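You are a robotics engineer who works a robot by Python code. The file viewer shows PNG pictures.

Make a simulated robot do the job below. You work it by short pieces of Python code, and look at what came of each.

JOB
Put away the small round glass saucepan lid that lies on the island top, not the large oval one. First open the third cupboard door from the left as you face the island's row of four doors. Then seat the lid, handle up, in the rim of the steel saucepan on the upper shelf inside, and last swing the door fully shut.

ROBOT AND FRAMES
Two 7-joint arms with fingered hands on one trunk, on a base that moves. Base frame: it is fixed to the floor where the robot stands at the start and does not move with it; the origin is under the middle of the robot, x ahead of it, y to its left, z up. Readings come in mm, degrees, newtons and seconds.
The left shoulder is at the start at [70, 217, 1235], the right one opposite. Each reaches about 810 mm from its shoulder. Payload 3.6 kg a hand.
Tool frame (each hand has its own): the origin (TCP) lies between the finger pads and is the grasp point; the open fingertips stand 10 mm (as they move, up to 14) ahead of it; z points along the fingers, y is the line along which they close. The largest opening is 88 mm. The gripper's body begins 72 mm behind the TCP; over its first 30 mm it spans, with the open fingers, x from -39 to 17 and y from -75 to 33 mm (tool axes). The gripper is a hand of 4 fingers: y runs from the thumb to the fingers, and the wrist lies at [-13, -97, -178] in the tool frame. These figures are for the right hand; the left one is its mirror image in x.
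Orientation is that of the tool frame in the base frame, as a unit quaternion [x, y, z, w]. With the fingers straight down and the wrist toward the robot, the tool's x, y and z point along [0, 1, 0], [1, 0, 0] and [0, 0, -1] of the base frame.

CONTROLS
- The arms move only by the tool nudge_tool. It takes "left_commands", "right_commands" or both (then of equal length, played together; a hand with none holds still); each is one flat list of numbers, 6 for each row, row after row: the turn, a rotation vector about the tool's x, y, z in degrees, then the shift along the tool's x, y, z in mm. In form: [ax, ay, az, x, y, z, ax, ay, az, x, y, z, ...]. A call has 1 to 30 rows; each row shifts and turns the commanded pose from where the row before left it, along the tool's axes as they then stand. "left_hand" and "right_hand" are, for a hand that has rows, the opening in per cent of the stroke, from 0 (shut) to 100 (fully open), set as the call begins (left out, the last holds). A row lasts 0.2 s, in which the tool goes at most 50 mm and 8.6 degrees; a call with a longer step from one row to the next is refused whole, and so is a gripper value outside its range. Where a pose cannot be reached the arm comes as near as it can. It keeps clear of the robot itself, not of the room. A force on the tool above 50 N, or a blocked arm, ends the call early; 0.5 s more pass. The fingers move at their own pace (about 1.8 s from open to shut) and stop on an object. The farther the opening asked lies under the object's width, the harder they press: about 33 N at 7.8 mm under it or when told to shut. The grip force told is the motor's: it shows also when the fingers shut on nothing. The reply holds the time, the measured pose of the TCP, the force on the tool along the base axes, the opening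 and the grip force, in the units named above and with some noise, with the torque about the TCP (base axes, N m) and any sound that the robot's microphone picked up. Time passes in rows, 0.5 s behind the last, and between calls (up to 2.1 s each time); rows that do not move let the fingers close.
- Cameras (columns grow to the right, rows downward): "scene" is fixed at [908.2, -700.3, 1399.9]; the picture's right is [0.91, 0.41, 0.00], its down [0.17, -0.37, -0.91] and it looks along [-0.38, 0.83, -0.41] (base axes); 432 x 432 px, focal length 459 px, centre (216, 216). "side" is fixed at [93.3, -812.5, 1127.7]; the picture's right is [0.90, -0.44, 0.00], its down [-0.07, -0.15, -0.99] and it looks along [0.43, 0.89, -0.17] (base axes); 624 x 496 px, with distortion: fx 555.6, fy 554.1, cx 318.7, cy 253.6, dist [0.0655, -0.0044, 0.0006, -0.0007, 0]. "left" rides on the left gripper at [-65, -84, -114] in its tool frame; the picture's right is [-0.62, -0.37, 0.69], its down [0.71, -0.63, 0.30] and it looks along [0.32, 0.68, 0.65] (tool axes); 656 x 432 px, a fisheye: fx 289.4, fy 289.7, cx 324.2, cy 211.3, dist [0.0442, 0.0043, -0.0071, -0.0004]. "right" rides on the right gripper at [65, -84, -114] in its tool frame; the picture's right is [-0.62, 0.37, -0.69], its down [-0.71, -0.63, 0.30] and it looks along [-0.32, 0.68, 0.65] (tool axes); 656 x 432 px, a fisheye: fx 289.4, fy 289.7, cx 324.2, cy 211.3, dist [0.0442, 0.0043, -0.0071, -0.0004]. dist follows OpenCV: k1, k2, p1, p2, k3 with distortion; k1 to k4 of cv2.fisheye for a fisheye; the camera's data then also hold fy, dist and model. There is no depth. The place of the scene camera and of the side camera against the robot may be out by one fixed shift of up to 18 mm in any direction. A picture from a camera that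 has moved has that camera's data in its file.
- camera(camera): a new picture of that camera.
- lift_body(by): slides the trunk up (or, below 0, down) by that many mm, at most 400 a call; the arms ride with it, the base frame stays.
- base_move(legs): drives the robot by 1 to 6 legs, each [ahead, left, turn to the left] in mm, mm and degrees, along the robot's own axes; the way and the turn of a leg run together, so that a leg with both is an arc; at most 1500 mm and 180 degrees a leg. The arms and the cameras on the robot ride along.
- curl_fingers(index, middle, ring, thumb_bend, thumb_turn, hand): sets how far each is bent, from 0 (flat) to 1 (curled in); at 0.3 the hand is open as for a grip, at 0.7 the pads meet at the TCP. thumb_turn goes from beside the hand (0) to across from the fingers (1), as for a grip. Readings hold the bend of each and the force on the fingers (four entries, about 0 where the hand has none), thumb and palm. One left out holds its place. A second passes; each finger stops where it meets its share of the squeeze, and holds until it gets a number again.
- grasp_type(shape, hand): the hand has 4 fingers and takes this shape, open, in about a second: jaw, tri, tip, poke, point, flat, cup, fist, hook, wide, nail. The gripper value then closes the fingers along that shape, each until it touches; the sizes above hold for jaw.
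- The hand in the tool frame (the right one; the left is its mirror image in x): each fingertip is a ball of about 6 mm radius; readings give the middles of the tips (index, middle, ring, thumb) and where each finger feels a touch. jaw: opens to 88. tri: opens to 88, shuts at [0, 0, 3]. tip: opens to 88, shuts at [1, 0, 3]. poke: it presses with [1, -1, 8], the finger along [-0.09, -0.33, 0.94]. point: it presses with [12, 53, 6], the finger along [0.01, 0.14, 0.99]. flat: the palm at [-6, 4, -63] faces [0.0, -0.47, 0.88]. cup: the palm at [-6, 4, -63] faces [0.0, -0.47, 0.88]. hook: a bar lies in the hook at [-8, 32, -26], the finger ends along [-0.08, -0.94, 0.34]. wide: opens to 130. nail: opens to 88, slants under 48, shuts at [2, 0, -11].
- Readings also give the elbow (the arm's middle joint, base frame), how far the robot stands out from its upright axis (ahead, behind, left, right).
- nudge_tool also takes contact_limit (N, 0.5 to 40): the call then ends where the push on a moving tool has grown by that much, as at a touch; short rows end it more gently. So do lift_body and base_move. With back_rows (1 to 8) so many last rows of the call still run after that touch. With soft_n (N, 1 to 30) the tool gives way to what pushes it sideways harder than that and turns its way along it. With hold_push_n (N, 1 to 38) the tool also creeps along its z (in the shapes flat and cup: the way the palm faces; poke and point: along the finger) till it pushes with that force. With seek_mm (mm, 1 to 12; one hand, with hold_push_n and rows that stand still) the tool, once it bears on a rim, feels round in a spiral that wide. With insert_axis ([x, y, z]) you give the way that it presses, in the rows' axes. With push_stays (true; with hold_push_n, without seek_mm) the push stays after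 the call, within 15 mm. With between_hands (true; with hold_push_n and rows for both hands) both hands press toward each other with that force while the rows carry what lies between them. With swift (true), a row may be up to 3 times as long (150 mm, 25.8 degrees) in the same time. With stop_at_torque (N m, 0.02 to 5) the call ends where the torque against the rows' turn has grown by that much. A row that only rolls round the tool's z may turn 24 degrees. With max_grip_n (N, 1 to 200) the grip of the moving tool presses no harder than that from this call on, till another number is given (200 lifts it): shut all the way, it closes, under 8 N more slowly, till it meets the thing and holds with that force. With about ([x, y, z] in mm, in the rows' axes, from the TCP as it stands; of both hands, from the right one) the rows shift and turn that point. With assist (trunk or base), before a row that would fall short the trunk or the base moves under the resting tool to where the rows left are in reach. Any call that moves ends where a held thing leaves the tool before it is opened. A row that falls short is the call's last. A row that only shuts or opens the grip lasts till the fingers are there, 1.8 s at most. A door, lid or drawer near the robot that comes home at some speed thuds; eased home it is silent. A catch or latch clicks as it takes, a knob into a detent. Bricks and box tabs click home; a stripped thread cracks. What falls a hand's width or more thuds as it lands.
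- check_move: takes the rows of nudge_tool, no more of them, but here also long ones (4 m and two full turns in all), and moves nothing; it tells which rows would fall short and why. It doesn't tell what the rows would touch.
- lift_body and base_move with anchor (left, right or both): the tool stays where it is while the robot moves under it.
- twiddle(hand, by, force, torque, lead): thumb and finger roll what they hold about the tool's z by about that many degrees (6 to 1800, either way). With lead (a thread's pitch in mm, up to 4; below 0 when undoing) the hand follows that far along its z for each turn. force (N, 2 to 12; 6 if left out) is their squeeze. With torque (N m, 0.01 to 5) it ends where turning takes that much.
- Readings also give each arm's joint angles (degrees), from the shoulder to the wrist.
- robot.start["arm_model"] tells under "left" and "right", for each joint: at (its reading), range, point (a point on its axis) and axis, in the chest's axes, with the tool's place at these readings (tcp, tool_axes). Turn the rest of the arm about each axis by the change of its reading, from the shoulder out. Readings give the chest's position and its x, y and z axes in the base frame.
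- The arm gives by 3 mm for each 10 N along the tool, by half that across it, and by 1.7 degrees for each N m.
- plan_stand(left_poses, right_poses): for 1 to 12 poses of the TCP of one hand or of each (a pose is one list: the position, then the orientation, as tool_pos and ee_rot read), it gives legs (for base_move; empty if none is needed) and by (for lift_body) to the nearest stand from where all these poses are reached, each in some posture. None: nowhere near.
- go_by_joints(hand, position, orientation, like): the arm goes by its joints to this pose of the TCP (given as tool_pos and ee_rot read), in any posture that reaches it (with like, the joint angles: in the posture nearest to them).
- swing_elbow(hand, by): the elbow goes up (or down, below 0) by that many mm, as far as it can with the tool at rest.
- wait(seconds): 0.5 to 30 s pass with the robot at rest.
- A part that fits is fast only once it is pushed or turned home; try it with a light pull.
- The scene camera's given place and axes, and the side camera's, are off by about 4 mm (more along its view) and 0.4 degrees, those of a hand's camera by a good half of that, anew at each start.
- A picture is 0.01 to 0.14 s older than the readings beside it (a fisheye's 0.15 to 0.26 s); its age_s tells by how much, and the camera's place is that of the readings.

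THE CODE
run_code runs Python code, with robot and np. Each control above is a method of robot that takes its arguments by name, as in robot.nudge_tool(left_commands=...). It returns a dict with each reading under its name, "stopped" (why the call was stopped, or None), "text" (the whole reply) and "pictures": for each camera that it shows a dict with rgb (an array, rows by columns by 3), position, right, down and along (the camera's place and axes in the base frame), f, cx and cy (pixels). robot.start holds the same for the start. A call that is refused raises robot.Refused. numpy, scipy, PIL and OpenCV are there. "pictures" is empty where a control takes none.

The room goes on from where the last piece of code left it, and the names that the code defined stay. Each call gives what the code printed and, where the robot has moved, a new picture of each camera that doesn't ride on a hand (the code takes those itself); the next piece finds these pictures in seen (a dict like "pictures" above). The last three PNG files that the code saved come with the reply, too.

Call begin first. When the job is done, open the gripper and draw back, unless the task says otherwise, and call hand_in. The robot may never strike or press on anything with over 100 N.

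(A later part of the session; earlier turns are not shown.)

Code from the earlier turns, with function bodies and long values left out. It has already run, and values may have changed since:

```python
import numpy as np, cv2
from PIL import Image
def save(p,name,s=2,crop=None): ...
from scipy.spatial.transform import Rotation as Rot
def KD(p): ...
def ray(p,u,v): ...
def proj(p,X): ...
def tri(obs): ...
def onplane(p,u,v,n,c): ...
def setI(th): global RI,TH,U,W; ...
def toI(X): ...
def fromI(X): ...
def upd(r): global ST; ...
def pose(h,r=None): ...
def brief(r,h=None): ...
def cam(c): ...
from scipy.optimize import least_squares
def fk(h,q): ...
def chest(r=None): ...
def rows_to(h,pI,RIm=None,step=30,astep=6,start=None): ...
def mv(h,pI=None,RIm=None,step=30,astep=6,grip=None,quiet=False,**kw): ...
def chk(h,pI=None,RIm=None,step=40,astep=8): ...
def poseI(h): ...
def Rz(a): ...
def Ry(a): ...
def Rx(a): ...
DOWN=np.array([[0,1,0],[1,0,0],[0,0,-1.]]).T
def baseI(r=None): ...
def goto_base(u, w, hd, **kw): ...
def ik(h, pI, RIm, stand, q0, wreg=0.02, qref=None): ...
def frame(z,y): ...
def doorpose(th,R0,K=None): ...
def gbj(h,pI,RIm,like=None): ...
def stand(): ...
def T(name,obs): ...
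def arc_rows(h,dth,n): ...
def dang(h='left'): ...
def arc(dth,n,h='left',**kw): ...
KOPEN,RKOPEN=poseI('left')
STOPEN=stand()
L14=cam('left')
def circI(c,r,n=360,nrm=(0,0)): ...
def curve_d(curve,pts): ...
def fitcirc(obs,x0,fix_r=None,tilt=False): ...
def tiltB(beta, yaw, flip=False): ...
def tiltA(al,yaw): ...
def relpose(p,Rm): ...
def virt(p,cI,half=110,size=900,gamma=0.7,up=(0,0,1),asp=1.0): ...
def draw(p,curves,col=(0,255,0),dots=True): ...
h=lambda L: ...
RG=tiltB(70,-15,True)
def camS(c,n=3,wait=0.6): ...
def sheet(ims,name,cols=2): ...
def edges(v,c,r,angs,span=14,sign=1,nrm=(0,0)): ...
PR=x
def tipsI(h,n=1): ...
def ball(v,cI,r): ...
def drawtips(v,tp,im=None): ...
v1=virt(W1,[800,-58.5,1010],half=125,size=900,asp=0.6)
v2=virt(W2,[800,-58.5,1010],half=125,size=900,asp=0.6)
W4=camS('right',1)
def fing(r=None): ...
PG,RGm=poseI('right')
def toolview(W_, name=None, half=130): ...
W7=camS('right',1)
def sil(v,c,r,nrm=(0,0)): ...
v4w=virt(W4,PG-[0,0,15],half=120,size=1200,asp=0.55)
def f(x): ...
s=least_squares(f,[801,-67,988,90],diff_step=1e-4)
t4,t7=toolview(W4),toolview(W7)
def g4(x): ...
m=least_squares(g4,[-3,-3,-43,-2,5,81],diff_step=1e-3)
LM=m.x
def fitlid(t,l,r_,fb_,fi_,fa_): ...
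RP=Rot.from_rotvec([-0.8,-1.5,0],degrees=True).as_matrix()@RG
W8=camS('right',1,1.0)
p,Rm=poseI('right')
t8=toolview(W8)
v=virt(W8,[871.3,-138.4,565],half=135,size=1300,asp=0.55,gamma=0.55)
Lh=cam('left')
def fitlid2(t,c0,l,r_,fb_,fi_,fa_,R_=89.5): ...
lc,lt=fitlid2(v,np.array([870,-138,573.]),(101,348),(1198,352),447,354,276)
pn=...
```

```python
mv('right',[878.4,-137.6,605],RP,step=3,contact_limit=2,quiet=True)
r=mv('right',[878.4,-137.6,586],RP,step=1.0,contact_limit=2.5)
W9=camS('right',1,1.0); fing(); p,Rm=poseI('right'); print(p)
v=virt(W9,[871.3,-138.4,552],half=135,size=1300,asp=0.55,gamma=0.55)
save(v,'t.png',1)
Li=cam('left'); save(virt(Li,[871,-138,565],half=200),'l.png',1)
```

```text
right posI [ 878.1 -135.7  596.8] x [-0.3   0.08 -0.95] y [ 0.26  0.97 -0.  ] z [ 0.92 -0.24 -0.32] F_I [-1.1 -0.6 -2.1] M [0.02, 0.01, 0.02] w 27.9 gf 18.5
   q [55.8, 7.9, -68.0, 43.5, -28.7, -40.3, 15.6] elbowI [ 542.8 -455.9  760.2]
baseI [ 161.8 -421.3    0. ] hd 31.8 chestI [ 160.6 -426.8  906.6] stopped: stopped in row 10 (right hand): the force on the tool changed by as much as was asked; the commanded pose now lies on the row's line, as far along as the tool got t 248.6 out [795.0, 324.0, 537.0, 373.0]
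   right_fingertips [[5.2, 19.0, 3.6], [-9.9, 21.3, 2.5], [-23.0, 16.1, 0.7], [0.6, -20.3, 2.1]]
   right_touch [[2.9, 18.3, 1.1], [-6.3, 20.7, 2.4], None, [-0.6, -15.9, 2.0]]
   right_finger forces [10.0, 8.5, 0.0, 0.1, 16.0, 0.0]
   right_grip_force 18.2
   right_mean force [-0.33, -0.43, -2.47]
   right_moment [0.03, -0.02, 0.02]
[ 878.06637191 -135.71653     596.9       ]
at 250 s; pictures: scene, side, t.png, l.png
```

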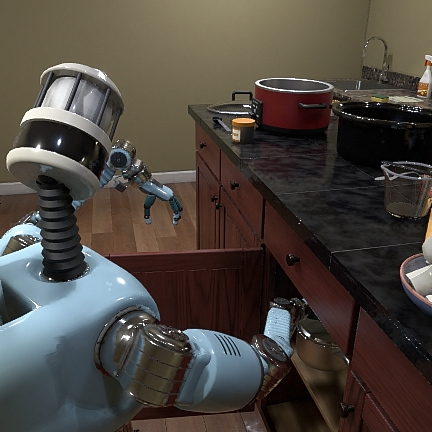

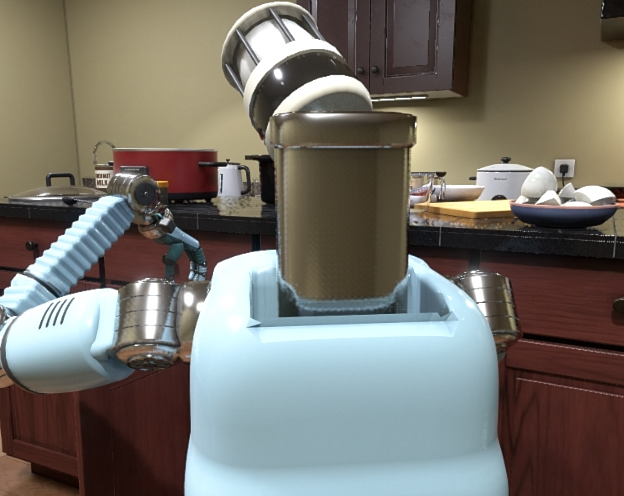

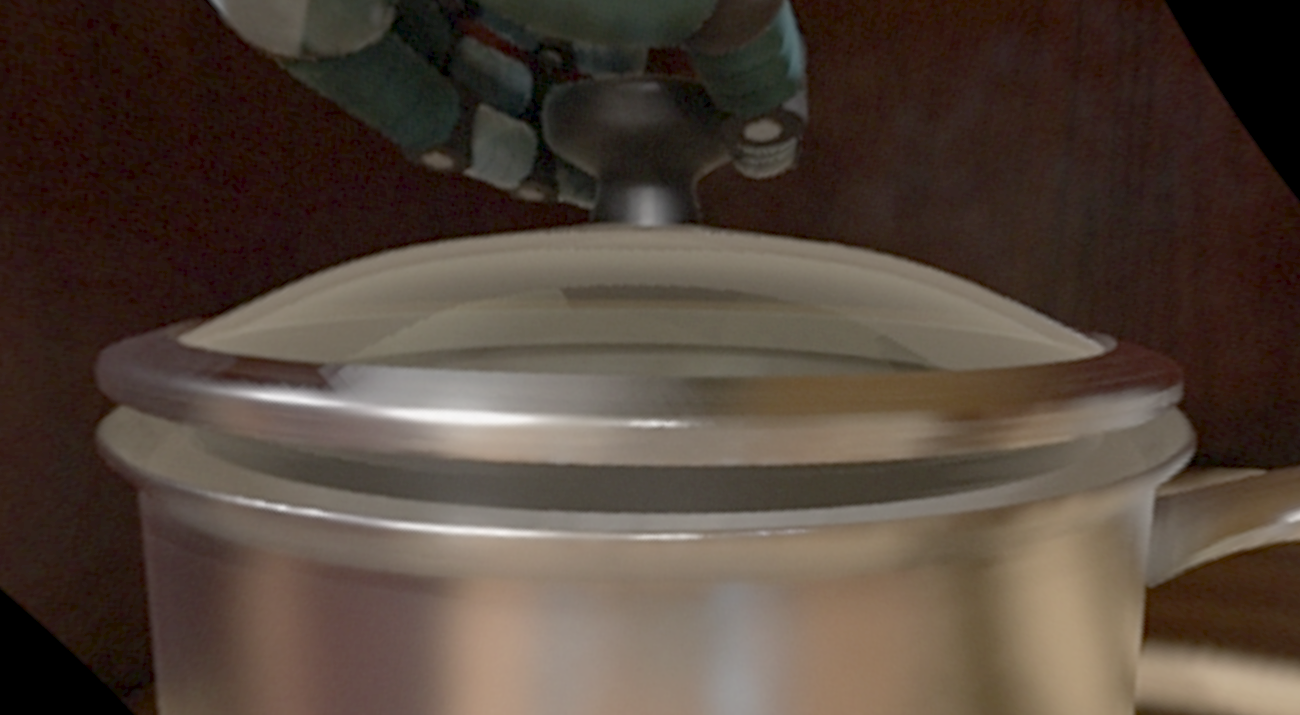

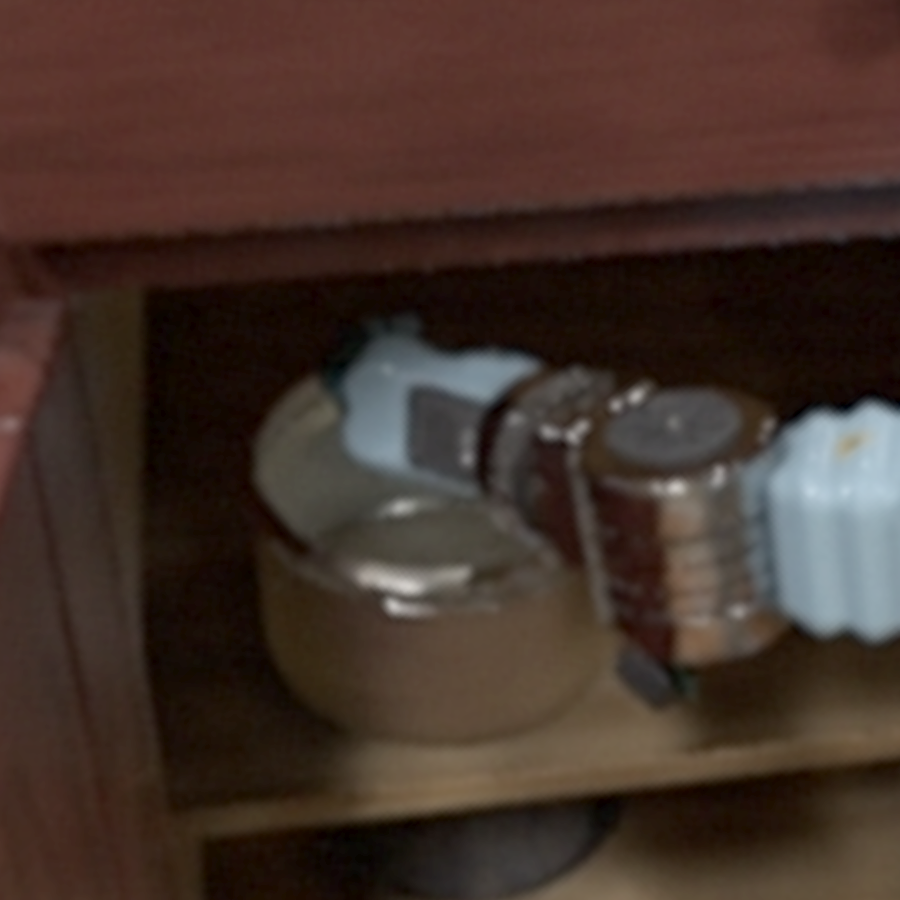

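```python
def dmove(h,dI,n=1,still=4,**kw):
    p,Rm=poseI(h); d=Rm.T@np.array(dI,float)/n
    r=upd(robot.nudge_tool(**{h+'_commands':([0,0,0]+[float(x) for x in d])*n+[0]*6*still},**kw))
    print(toI(r[h+'_tool_pos']),'meanF',(np.array(r.get(h+'_mean force',r[h+'_wrist_force']))@RI).round(2),'M',r[h+'_moment'],r['stopped']); return r
r=dmove('right',[-0.3,-1.3,-1.5],2)
for i in range(6):
    r=dmove('right',[0,0,-1.5],2,still=5)
    if r['right_mean force'][2]>-0.5 or np.hypot(*r['right_mean force'][:2])>2.5: break
W10=camS('right',1,0.5); fing()
v=virt(W10,[871.3,-138.4,552],half=135,size=1300,asp=0.55,gamma=0.55); save(v,'t.png',1)
```

```text
[ 877.3 -137.9  596. ] meanF [-1.28  0.95 -1.64] M [0.03, -0.02, 0.04] None
[ 877.9 -138.9  594.5] meanF [-0.94  0.83 -1.29] M [0.0, -0.04, 0.02] None
[ 876.6 -136.5  594.9] meanF [-0.91  0.64  0.41] M [0.03, -0.01, -0.02] None
   right_fingertips [[5.2, 19.0, 3.6], [-8.9, 21.5, 3.0], [-23.0, 16.1, 0.7], [-0.7, -19.5, 3.1]]
   right_touch [[3.8, 17.9, 0.2], [-6.8, 20.2, 1.6], None, [-0.3, -17.5, 2.0]]
   right_finger forces [10.2, 10.3, 0.1, 0.0, 14.4, 0.0]
   right_grip_force 17.7
   right_mean force [-1.64, 0.09, 0.74]
   right_moment [0.03, -0.01, -0.03]
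at 254 s; pictures: scene, side, t.png
```

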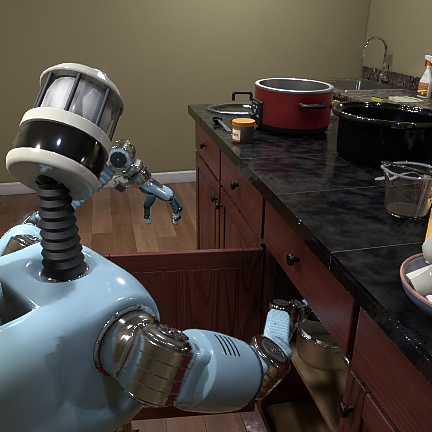

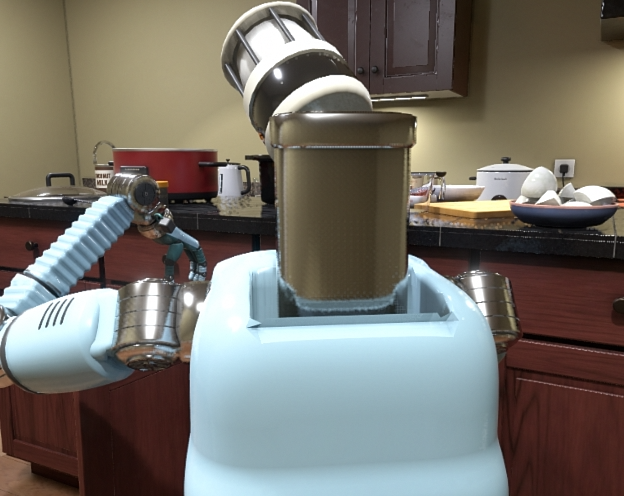

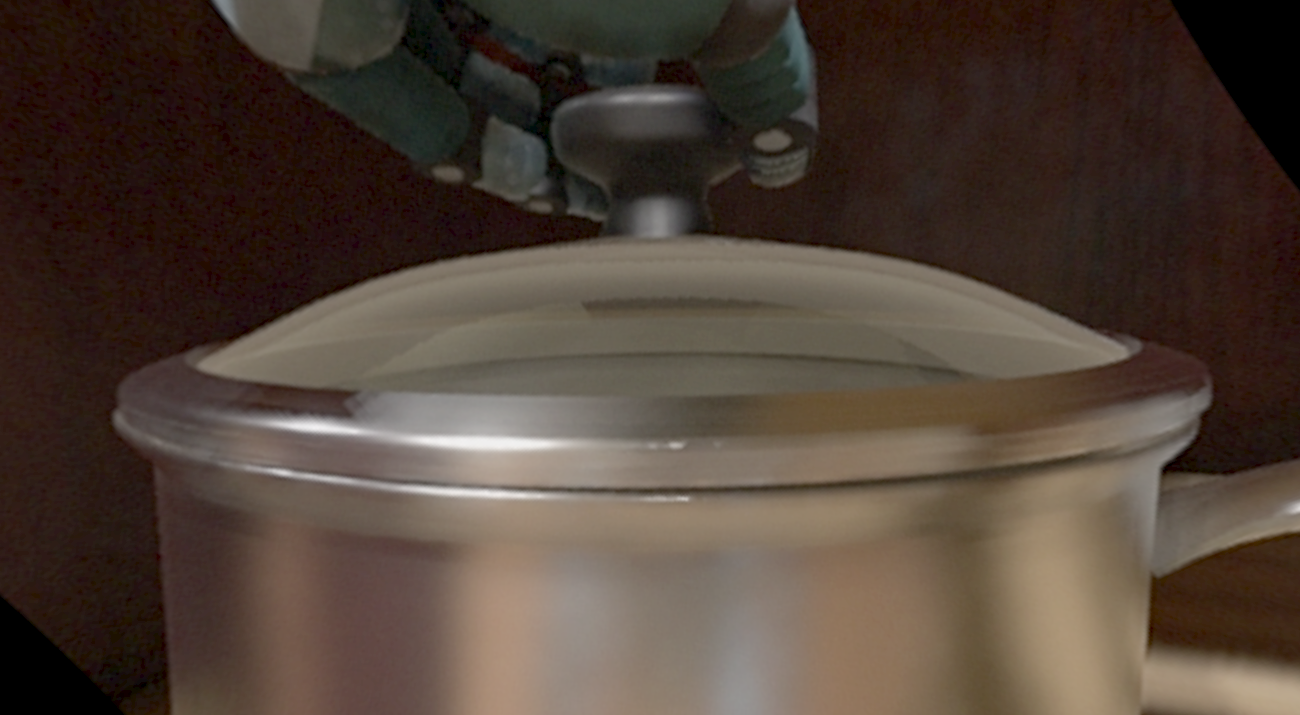

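```python
r=dmove('right',[-1.3,1.2,-0.7],2,still=6)
W11=camS('right',1,0.5); fing()
va=virt(W11,[871.3,-138.4,552],half=135,size=1300,asp=0.45,gamma=0.55); save(va,'t.png',1)
```

```text
[ 876.8 -137.1  593.1] meanF [-0.45 -0.87  0.42] M [-0.02, -0.02, -0.02] None
   right_fingertips [[5.3, 18.0, 3.5], [-8.9, 21.5, 3.0], [-23.0, 16.1, 0.7], [0.6, -20.1, 2.1]]
   right_touch [[3.3, 17.3, 1.2], [-6.8, 20.4, 1.1], None, [0.1, -17.6, 1.9]]
   right_finger forces [10.8, 9.9, 0.0, 0.1, 16.3, 0.1]
   right_grip_force 18.1
   right_mean force [1.0, -0.89, 0.43]
   right_moment [0.0, -0.01, 0.05]
at 257 s; pictures: scene, side, t.png
```

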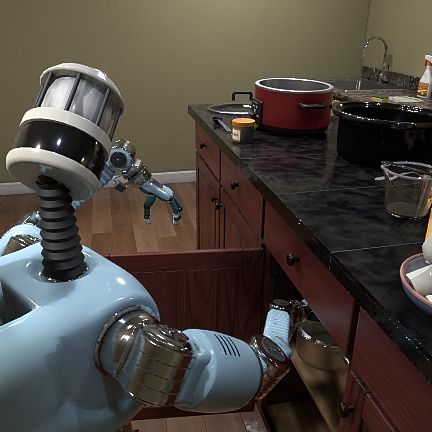

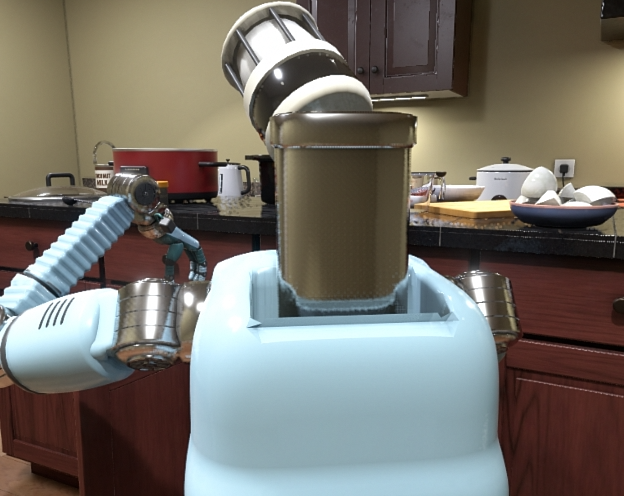

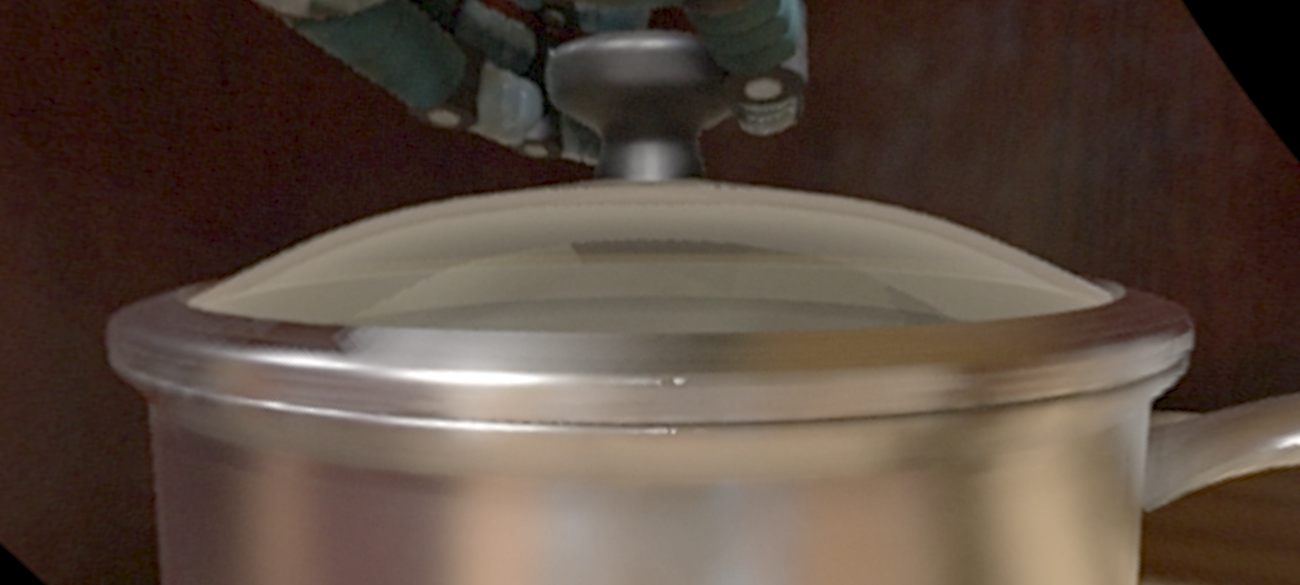

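```python
r=upd(robot.nudge_tool(right_commands=[0]*6*8,right_hand=80)); brief(r,'right'); fing()
X1=camS('right',1,0.5)
p,Rm=poseI('right')
r=mv('right',p+[-45,12,8],RP,step=5,contact_limit=4,quiet=True); print(r['stopped'])
r=mv('right',[770,-130,600],RP,step=10,quiet=True); X2=camS('right',1,1.0)
r=mv('right',[740,-150,572],RP,step=10,quiet=True); X3=camS('right',1,1.0)
sheet([virt(X,[871.3,-138.4,552],half=130,size=1100,asp=0.42,gamma=0.55)['rgb'] for X in (X1,X2,X3)],'t.png',1)
r=mv('right',[550,-160,670],RG,step=20)
Lj=camS('left',1); save(virt(Lj,[871,-138,550],half=200),'l.png',1)
Sj=cam('scene'); save(Sj,'s.png',6,(250,270,390,432))
```

```text
right posI [ 876.1 -137.1  591.2] x [-0.3   0.08 -0.95] y [ 0.26  0.97 -0.  ] z [ 0.92 -0.25 -0.31] F_I [ 0.3  0.4 -0.4] M [-0.02, -0.01, 0.0] w 69.8 gf 0.1
   q [55.6, 7.3, -68.2, 42.1, -29.9, -39.7, 17.0] elbowI [ 540.8 -454.4  758.3]
baseI [ 161.8 -421.3    0. ] hd 31.8 chestI [ 160.3 -426.9  906.6] stopped: None t 260.1 out [805.0, 324.0, 537.0, 373.0]
   right_fingertips [[4.3, 41.2, 3.3], [-9.0, 41.6, 3.0], [-22.6, 41.5, -0.4], [0.0, -43.9, 1.8]]
   right_touch None
   right_finger forces [0.0, 0.1, 0.0, 0.0, 0.1, 0.1]
   right_grip_force 0.1
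   right_mean force [0.11, -0.04, 0.36]
   right_moment [-0.02, -0.01, 0.0]
None
right posI [ 550.8 -158.5  669.7] x [-0.33  0.08 -0.94] y [ 0.26  0.96 -0.01] z [ 0.91 -0.25 -0.34] F_I [ 0.5  0.6 -0.1] M [0.01, 0.01, 0.0] w 69.8 gf 0.1
   q [35.7, 10.6, -76.2, 108.3, -36.7, -96.2, -1.1] elbowI [ 489.8 -504.7  684.5]
baseI [ 161.9 -421.3    0. ] hd 31.8 chestI [ 160.1 -425.   906.2] stopped: None t 271.0 out [515.0, 324.0, 537.0, 373.0]
at 272 s; pictures: scene, side, t.png, l.png, s.png
```

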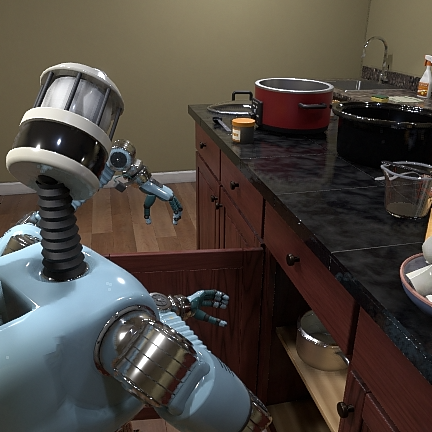

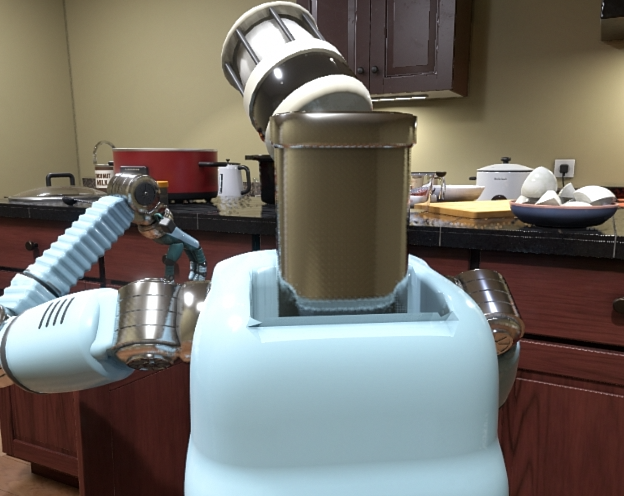

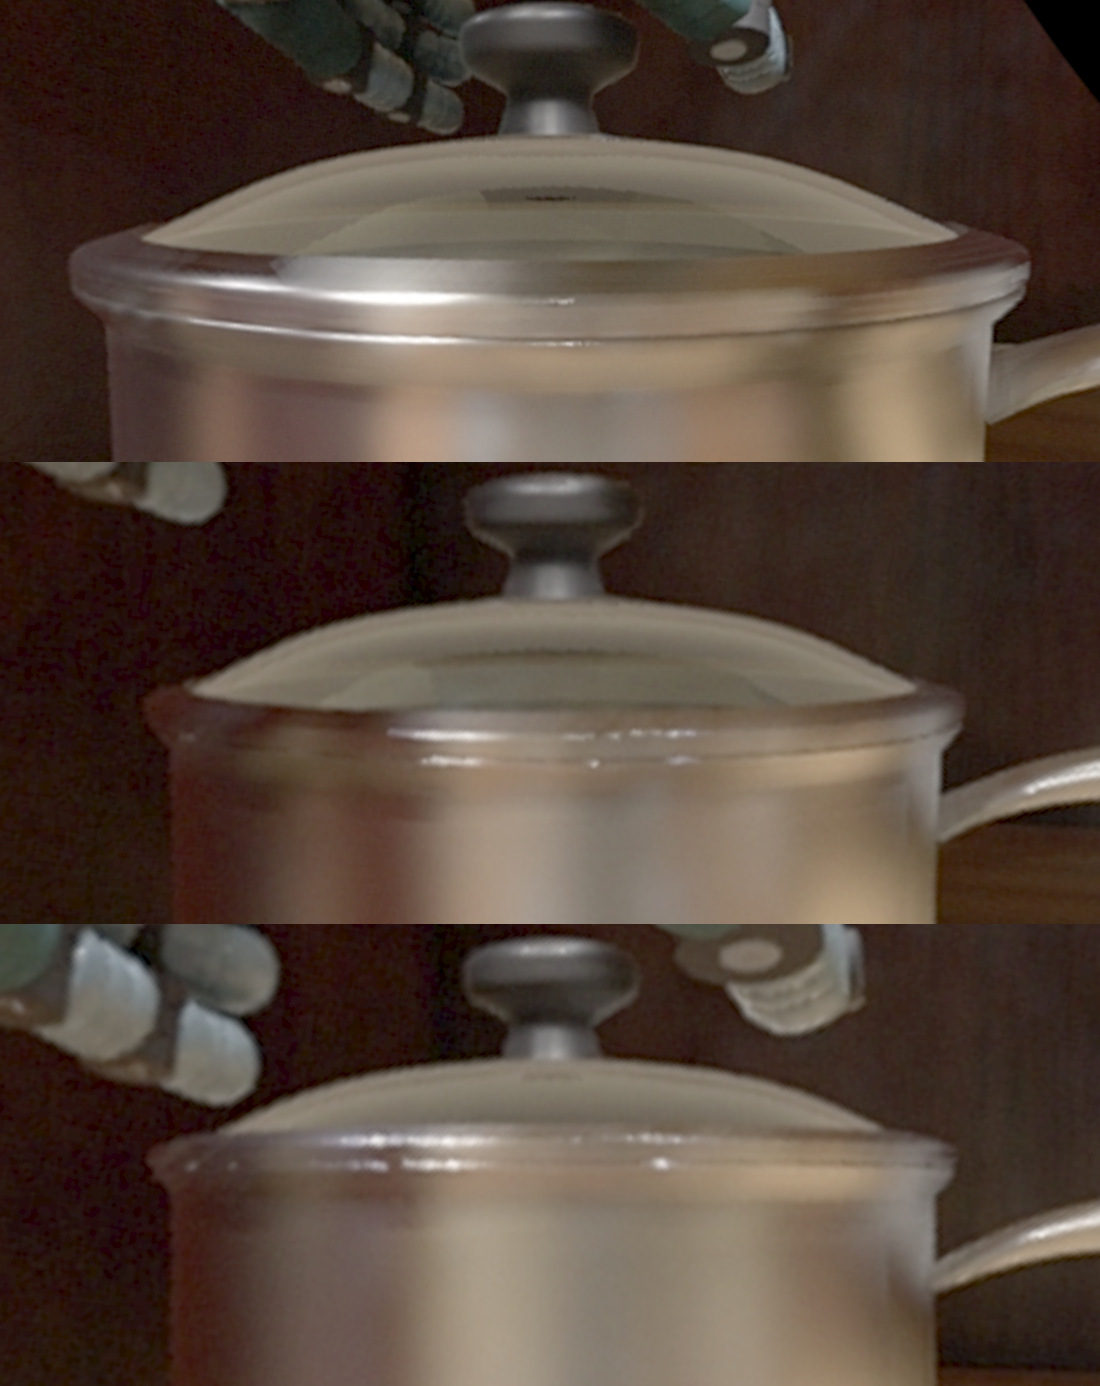

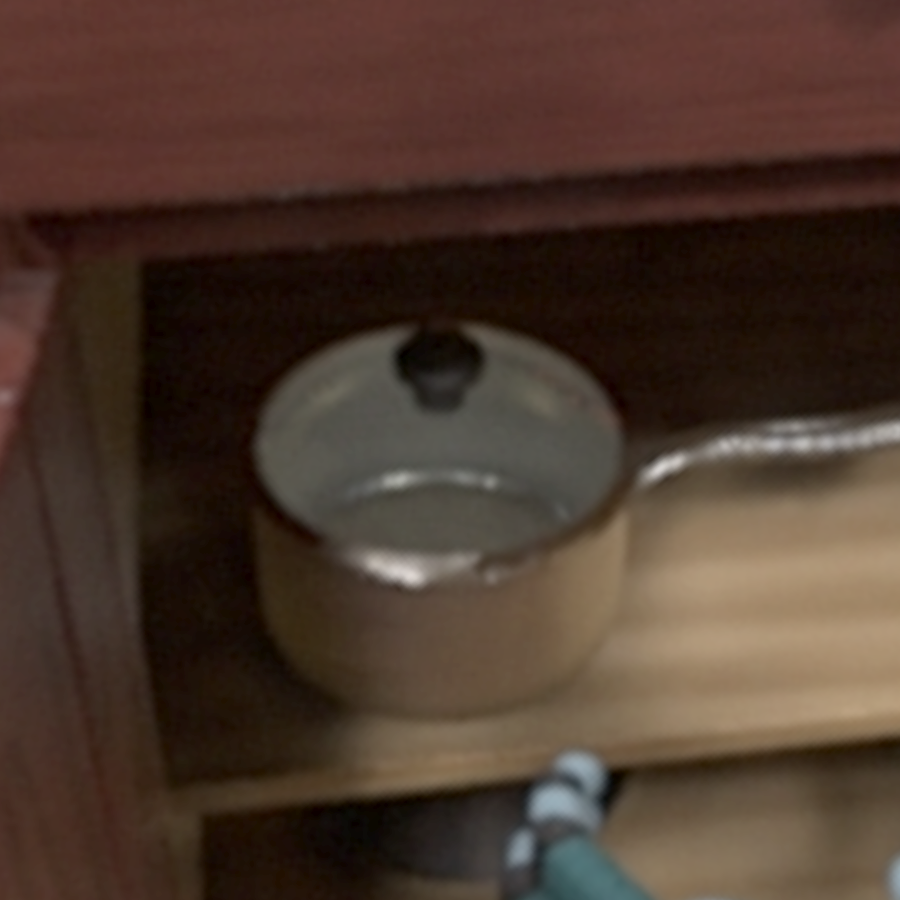

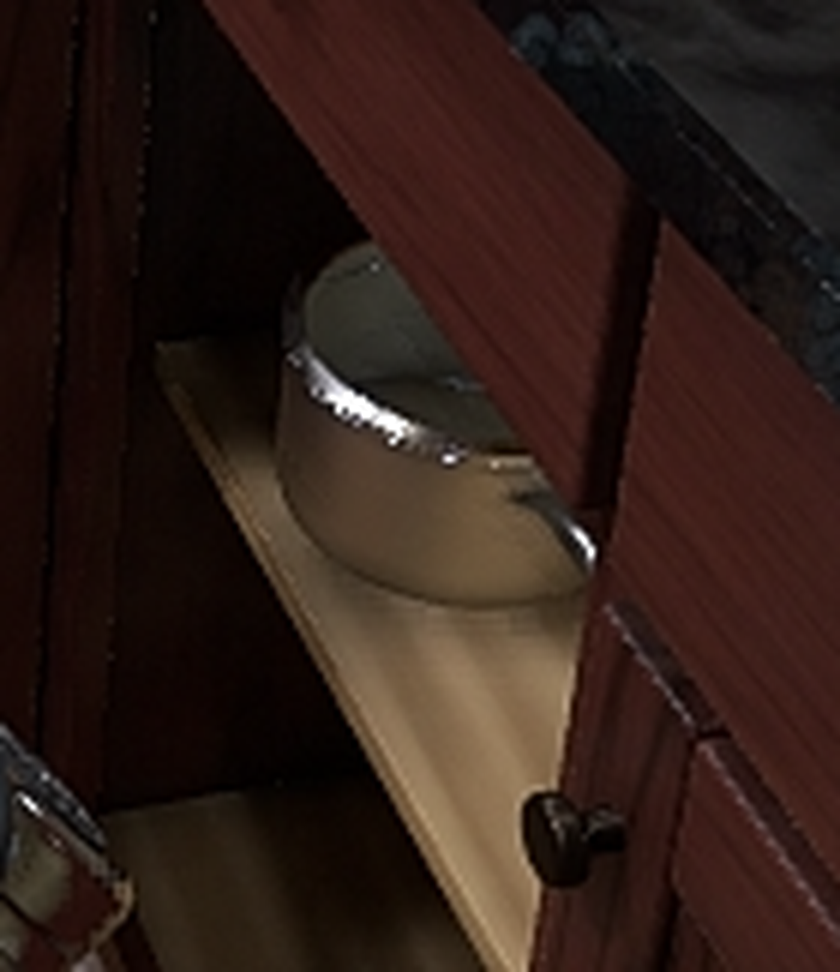

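```python
r=upd(robot.lift_body(by=375))
r=goto_base(-270,-450,0); brief(r)
p,Rm=relpose([472,-60,30],DOWN); gbj('right',p,Rm,like=[98.8,28.7,-63.2,107,-110.9,107.9,-110.9])
# left arm: same posture relative to the chest as when it let go of the knob
pre=KOPEN-RKOPEN[:,2]*90
rel=pre-np.array([STOPEN[0],STOPEN[1],STOPEN[3]]); C=Rz(STOPEN[2])
p,Rm=relpose(C.T@rel,C.T@RKOPEN); gbj('left',p,Rm,like=[47.8,65.8,-80.8,68.3,15.7,62.1,139.7])
r=goto_base(STOPEN[0],STOPEN[1],0); brief(r)
Dk=cam('side'); save(Dk,'d.png',4,(250,300,490,496))
```

```text
left posI [ 171.9 -225.9 1254.2] x [ 0.67  0.74 -0.  ] y [ 0.74 -0.67 -0.  ] z [-0.01 -0.   -1.  ] F_I [-0.5  0.  -0.4] M [-0.01, 0.03, -0.02] w 56.0 gf 0.0
   q [53.3, 62.2, -18.2, 119.3, 90.2, -94.4, 4.7] elbowI [ -75.8    9.  1218.9]
right posI [ 198.7 -429.9 1045.2] x [-0.23  0.24 -0.94] y [ 0.74  0.68 -0.  ] z [ 0.64 -0.69 -0.34] F_I [-0.3  0.3  0.1] M [0.0, 0.01, -0.01] w 69.8 gf 0.1
   q [36.5, 10.7, -76.4, 108.7, -36.2, -96.7, -1.0] elbowI [ -33.6 -690.6 1061.5]
baseI [-272.5 -445.9    0. ] hd -0.2 chestI [-271.4 -448.  1279.2] stopped: None t 286.3 out [516.0, 317.0, 537.0, 372.0]
right posI [ 200.5 -509.5 1307.7] x [0. 1. 0.] y [ 1. -0.  0.] z [ 0.  0. -1.] F_I [ 1.  -0.5 -0.6] M [0.02, 0.0, 0.0] w 69.8 gf 0.0
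   q [103.7, 35.0, -67.7, 108.8, -105.8, 103.5, -111.7] elbowI [  30.7 -802.9 1347.6]
baseI [-272.5 -445.9    0. ] hd -0.2 chestI [-271.9 -449.7 1276.9] stopped: None t 291.4 out [536.0, 317.0, 537.0, 424.0]
left posI [ 257.3 -144.5 1019.2] x [ 0.02  0.01 -1.  ] y [ 1.   -0.1   0.02] z [-0.1  -1.   -0.01] F_I [-0.  -0.2 -0.5] M [-0.01, -0.01, 0.03] w 56.0 gf 0.0
   q [49.9, 65.0, -82.9, 63.8, 15.9, 65.5, 141.2] elbowI [ -90.8    5.7 1189.9]
baseI [-272.5 -445.9    0. ] hd -0.2 chestI [-272.1 -449.7 1276.5] stopped: None t 295.5 out [591.0, 317.0, 550.0, 424.0]
left posI [ 257.8  174.4 1020.4] x [ 0.02  0.01 -1.  ] y [ 1.   -0.09  0.02] z [-0.09 -1.   -0.01] F_I [-0.1 -0.1 -0.1] M [-0.02, -0.02, 0.04] w 56.0 gf 0.0
   q [49.9, 65.0, -82.8, 63.8, 15.9, 65.4, 141.2] elbowI [ -87.3  324.7 1187.3]
right posI [ 200.6 -190.3 1309.8] x [0. 1. 0.] y [ 1. -0.  0.] z [ 0.  0. -1.] F_I [0.1 0.2 0. ] M [-0.03, 0.0, -0.03] w 69.8 gf 0.0
   q [103.9, 34.8, -67.8, 108.6, -105.6, 103.7, -111.8] elbowI [  30.9 -484.3 1343.6]
baseI [-273.2 -133.5    0. ] hd -0.1 chestI [-272.4 -129.5 1277.7] stopped: None t 300.7 out [591.0, 319.0, 550.0, 423.0]
at 301 s; pictures: scene, side, d.png
```

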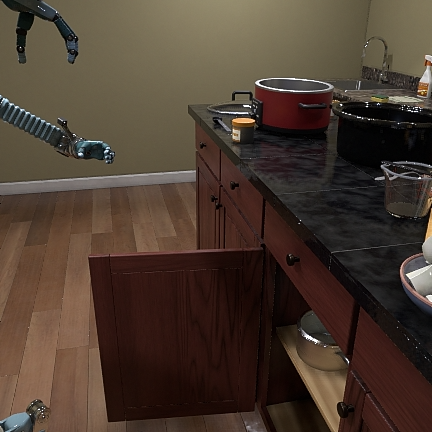

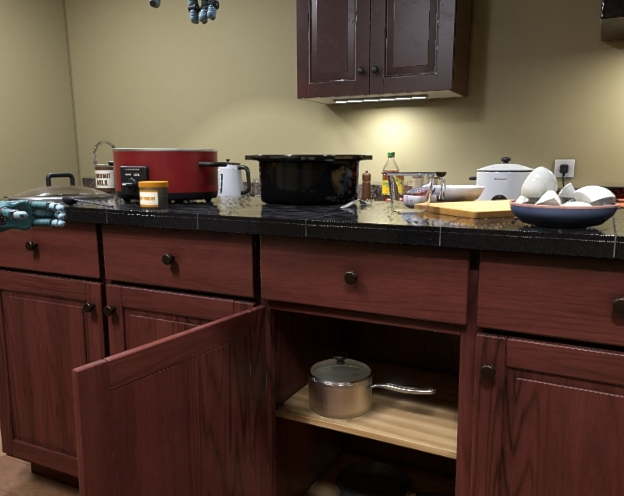

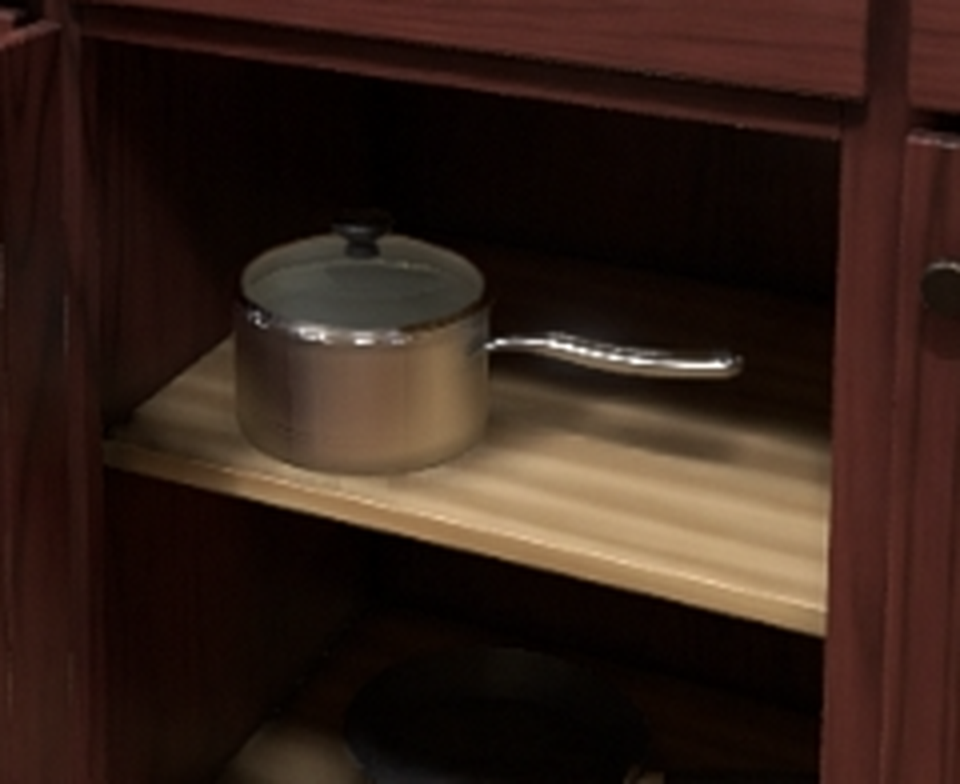

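```python
r=upd(robot.lift_body(by=-327))
mv('left',[254.8,159.5,690.5],RKOPEN,step=10,grip=65)
M1=camS('left',1,1.0)
a=virt(L14,KOPEN,half=90,size=600); b=virt(M1,KOPEN,half=90,size=600)
sheet([draw(a,[[KOPEN]]),draw(b,[[KOPEN]])],'t.png')
```

```text
left posI [255.2 158.9 688.7] x [ 0.02  0.01 -1.  ] y [ 1.   -0.08  0.02] z [-0.08 -1.   -0.01] F_I [ 0.1 -0.8  0.5] M [0.01, 0.0, -0.01] w 56.0 gf 0.1
   q [48.5, 65.8, -82.2, 68.1, 16.9, 62.1, 139.2] elbowI [-94.9 324.7 863.6]
baseI [-273.2 -133.4    0. ] hd -0.1 chestI [-272.9 -132.1  950.1] stopped: None t 306.2 out [587.0, 319.0, 533.0, 423.0]
at 307 s; pictures: scene, side, t.png
```

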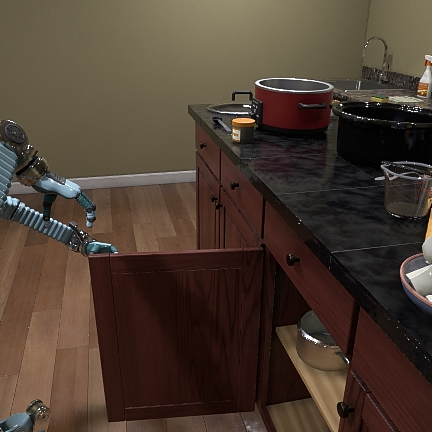

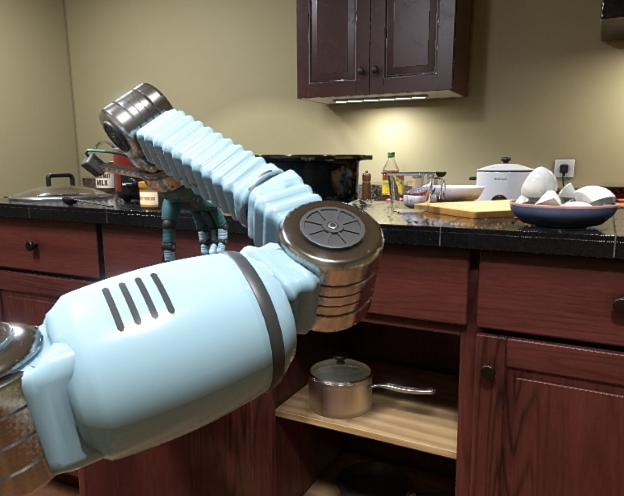

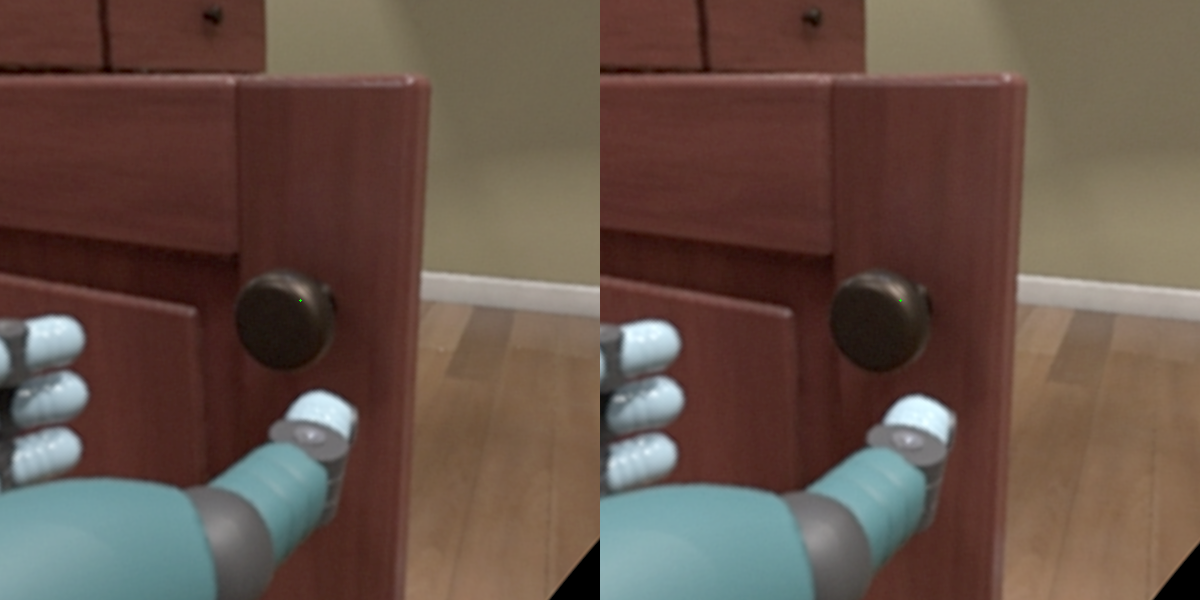

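```python
r=mv('left',KOPEN+[0.5,0,-1.5],RKOPEN,step=6,contact_limit=4)
r=upd(robot.nudge_tool(left_commands=[0]*6*8,left_hand=0,max_grip_n=22)); brief(r,'left'); print(r['left_finger forces'],r['left_fingertips'])
if 8<r['left_gripper_width']<32:
    HG=np.array([707,7,0.])
    r=arc(-15,16,soft_n=6)
    r=goto_base(-280,-260,0,anchor='left'); brief(r,'left')
    r=arc(-22,22,soft_n=6)
```

```text
left posI [245.8  92.6 690.8] x [ 0.02  0.01 -1.  ] y [ 1.   -0.08  0.02] z [-0.08 -1.   -0.01] F_I [-0.4  0.6 -0.6] M [-0.02, -0.02, -0.01] w 56.0 gf 0.0
   q [46.4, 66.4, -80.6, 80.9, 19.1, 50.7, 134.0] elbowI [-99.5 327.1 858.2]
baseI [-273.2 -133.4    0. ] hd -0.1 chestI [-272.8 -132.1  950.1] stopped: None t 310.2 out [580.0, 318.0, 523.0, 423.0]
left posI [248.   91.6 690.6] x [ 0.02  0.01 -1.  ] y [ 1.   -0.08  0.02] z [-0.08 -1.   -0.01] F_I [ 2.6 -0.3 -0.5] M [0.01, 0.0, 0.18] w 14.4 gf 21.9
   q [46.3, 66.5, -80.5, 81.0, 19.3, 50.3, 133.8] elbowI [-99.5 327.1 858.2]
baseI [-273.2 -133.4    0. ] hd -0.1 chestI [-272.5 -132.   950.1] stopped: None t 313.9 out [564.0, 318.0, 523.0, 423.0]
[14.4, 5.8, 0.0, 0.1, 23.4, 0.0] [[-6.5, 10.2, 2.2], [9.5, 9.5, 2.5], [22.8, 5.8, 1.3], [-1.1, -10.7, 0.2]]
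left posI [242.7 -29.6 692.1] x [ 0.02  0.02 -1.  ] y [0.98 0.19 0.02] z [ 0.19 -0.98 -0.01] F_I [ 5.6  0.7 -0.2] M [0.07, 0.05, 0.09] w 13.7 gf 22.1
   q [22.7, 58.7, -57.8, 103.6, 52.1, 19.8, 89.0] elbowI [-125.6  308.8  804.6]
baseI [-273.2 -133.4    0. ] hd -0.1 chestI [-272.1 -132.1  950.1] stopped: None t 317.4 out [552.0, 318.0, 516.0, 423.0]
door (84.0, 465.7) [15.3, 7.8, 0.1, 0.1, 21.6, 0.0]
left posI [242.6 -29.2 691.5] x [ 0.02  0.02 -1.  ] y [0.98 0.19 0.02] z [ 0.19 -0.98 -0.01] F_I [ 3.5  0.3 -0.1] M [0.13, 0.06, 0.04] w 13.8 gf 21.7
   q [30.9, 71.7, -67.1, 93.5, 37.9, 36.6, 114.5] elbowI [-144.3  211.6  861.1]
baseI [-279.  -255.6    0. ] hd 0.0 chestI [-279.5 -259.   949.3] stopped: None t 321.3 out [559.0, 324.0, 537.0, 423.0]
left posI [ 290.2 -199.8  691.5] x [ 0.01  0.02 -1.  ] y [0.84 0.54 0.02] z [ 0.54 -0.84 -0.01] F_I [3.1 2.  2.7] M [0.15, 0.01, -0.03] w 13.7 gf 22.2
   q [10.4, 32.7, -40.1, 101.6, 115.3, 19.8, 4.9] elbowI [-143.3   93.5  715.2]
baseI [-278.9 -255.8    0. ] hd 0.0 chestI [-280.1 -259.1  949.2] stopped: None t 326.3 out [596.0, 324.0, 429.0, 423.0]
door (62.1, 465.2) [18.4, 9.5, 0.0, 0.0, 25.7, 0.0]
at 326 s; pictures: scene, side
```

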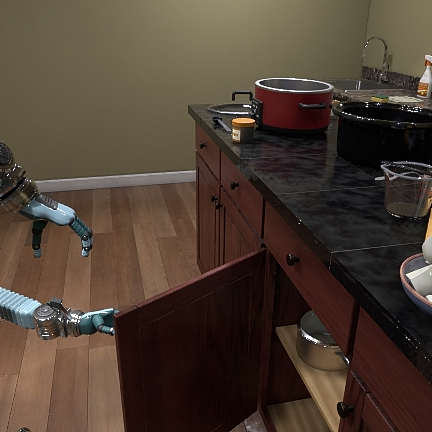

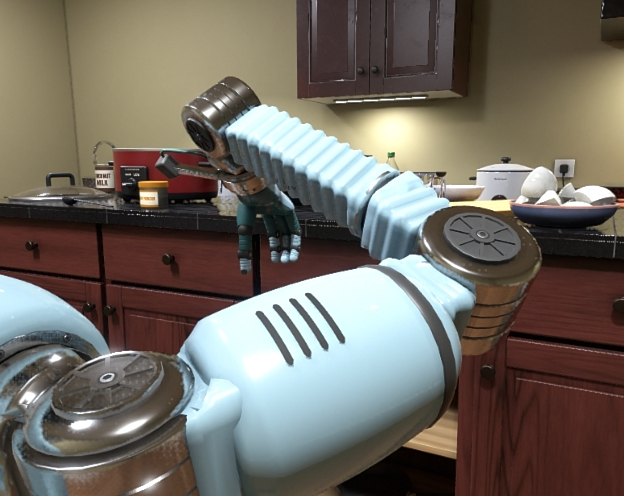

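```python
for b,d in [((-280,-470),-23),((-170,-640),-20),((-20,-780),-13)]:
    r=goto_base(b[0],b[1],0,anchor='left'); print(r['stopped'],dang(),toI(r['left_wrist_force']))
    if r['stopped'] or r['left_gripper_width']<8: break
    r=arc(d,int(abs(d))+2,soft_n=6)
    if r['stopped'] or r['left_gripper_width']<8: break
M2=cam('left'); save(M2,'l.png',1.5)
```

```text
None (62.5, 465.2) [ 1.6 -0.2  2.4]
left posI [ 402.3 -343.   692.3] x [ 0.    0.03 -1.  ] y [0.56 0.83 0.03] z [ 0.83 -0.56 -0.02] F_I [1.2 1.4 0.9] M [0.09, 0.05, -0.1] w 13.5 gf 21.9
   q [22.5, 19.2, -36.3, 80.2, 115.7, 32.2, 0.9] elbowI [ -85.5 -175.6  711.7]
baseI [-280.9 -467.7    0. ] hd 0.0 chestI [-279.8 -467.4  949.4] stopped: None t 336.8 out [699.0, 327.0, 372.0, 423.0]
door (39.5, 464.1) [16.9, 8.2, 0.0, 0.0, 29.1, 0.0]
None (39.5, 464.6) [2.5 2.9 1.7]
left posI [ 540.6 -427.   692.3] x [-0.01  0.04 -1.  ] y [0.25 0.97 0.03] z [ 0.97 -0.25 -0.02] F_I [ 0.2 -0.3  2.9] M [0.03, 0.07, -0.08] w 13.9 gf 22.3
   q [26.0, 15.0, -30.3, 71.1, 112.6, 44.8, 1.1] elbowI [  42.4 -367.2  719.5]
baseI [-170.4 -638.9    0. ] hd 0.1 chestI [-170.6 -640.9  949.7] stopped: None t 346.6 out [724.0, 330.0, 373.0, 423.0]
door (19.5, 464.9) [16.0, 7.7, 0.1, 0.0, 29.3, 0.0]
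None (19.7, 464.7) [ 0.5 -0.4  3.6]
left posI [ 641.1 -453.3  692.2] x [-0.02  0.03 -1.  ] y [0.03 1.   0.03] z [ 1.   -0.03 -0.02] F_I [ 0.3 -0.9  3.5] M [0.02, 0.02, -0.02] w 14.0 gf 22.0
   q [16.1, 23.1, -22.0, 82.0, 116.2, 52.0, -1.5] elbowI [ 147.  -465.7  707. ]
baseI [ -17.  -782.1    0. ] hd 0.4 chestI [ -19.2 -781.9  950.3] stopped: None t 355.3 out [673.0, 333.0, 386.0, 422.0]
door (6.6, 465.0) [15.4, 7.1, 0.0, 0.0, 31.6, 0.0]
at 355 s; pictures: scene, side, l.png
```

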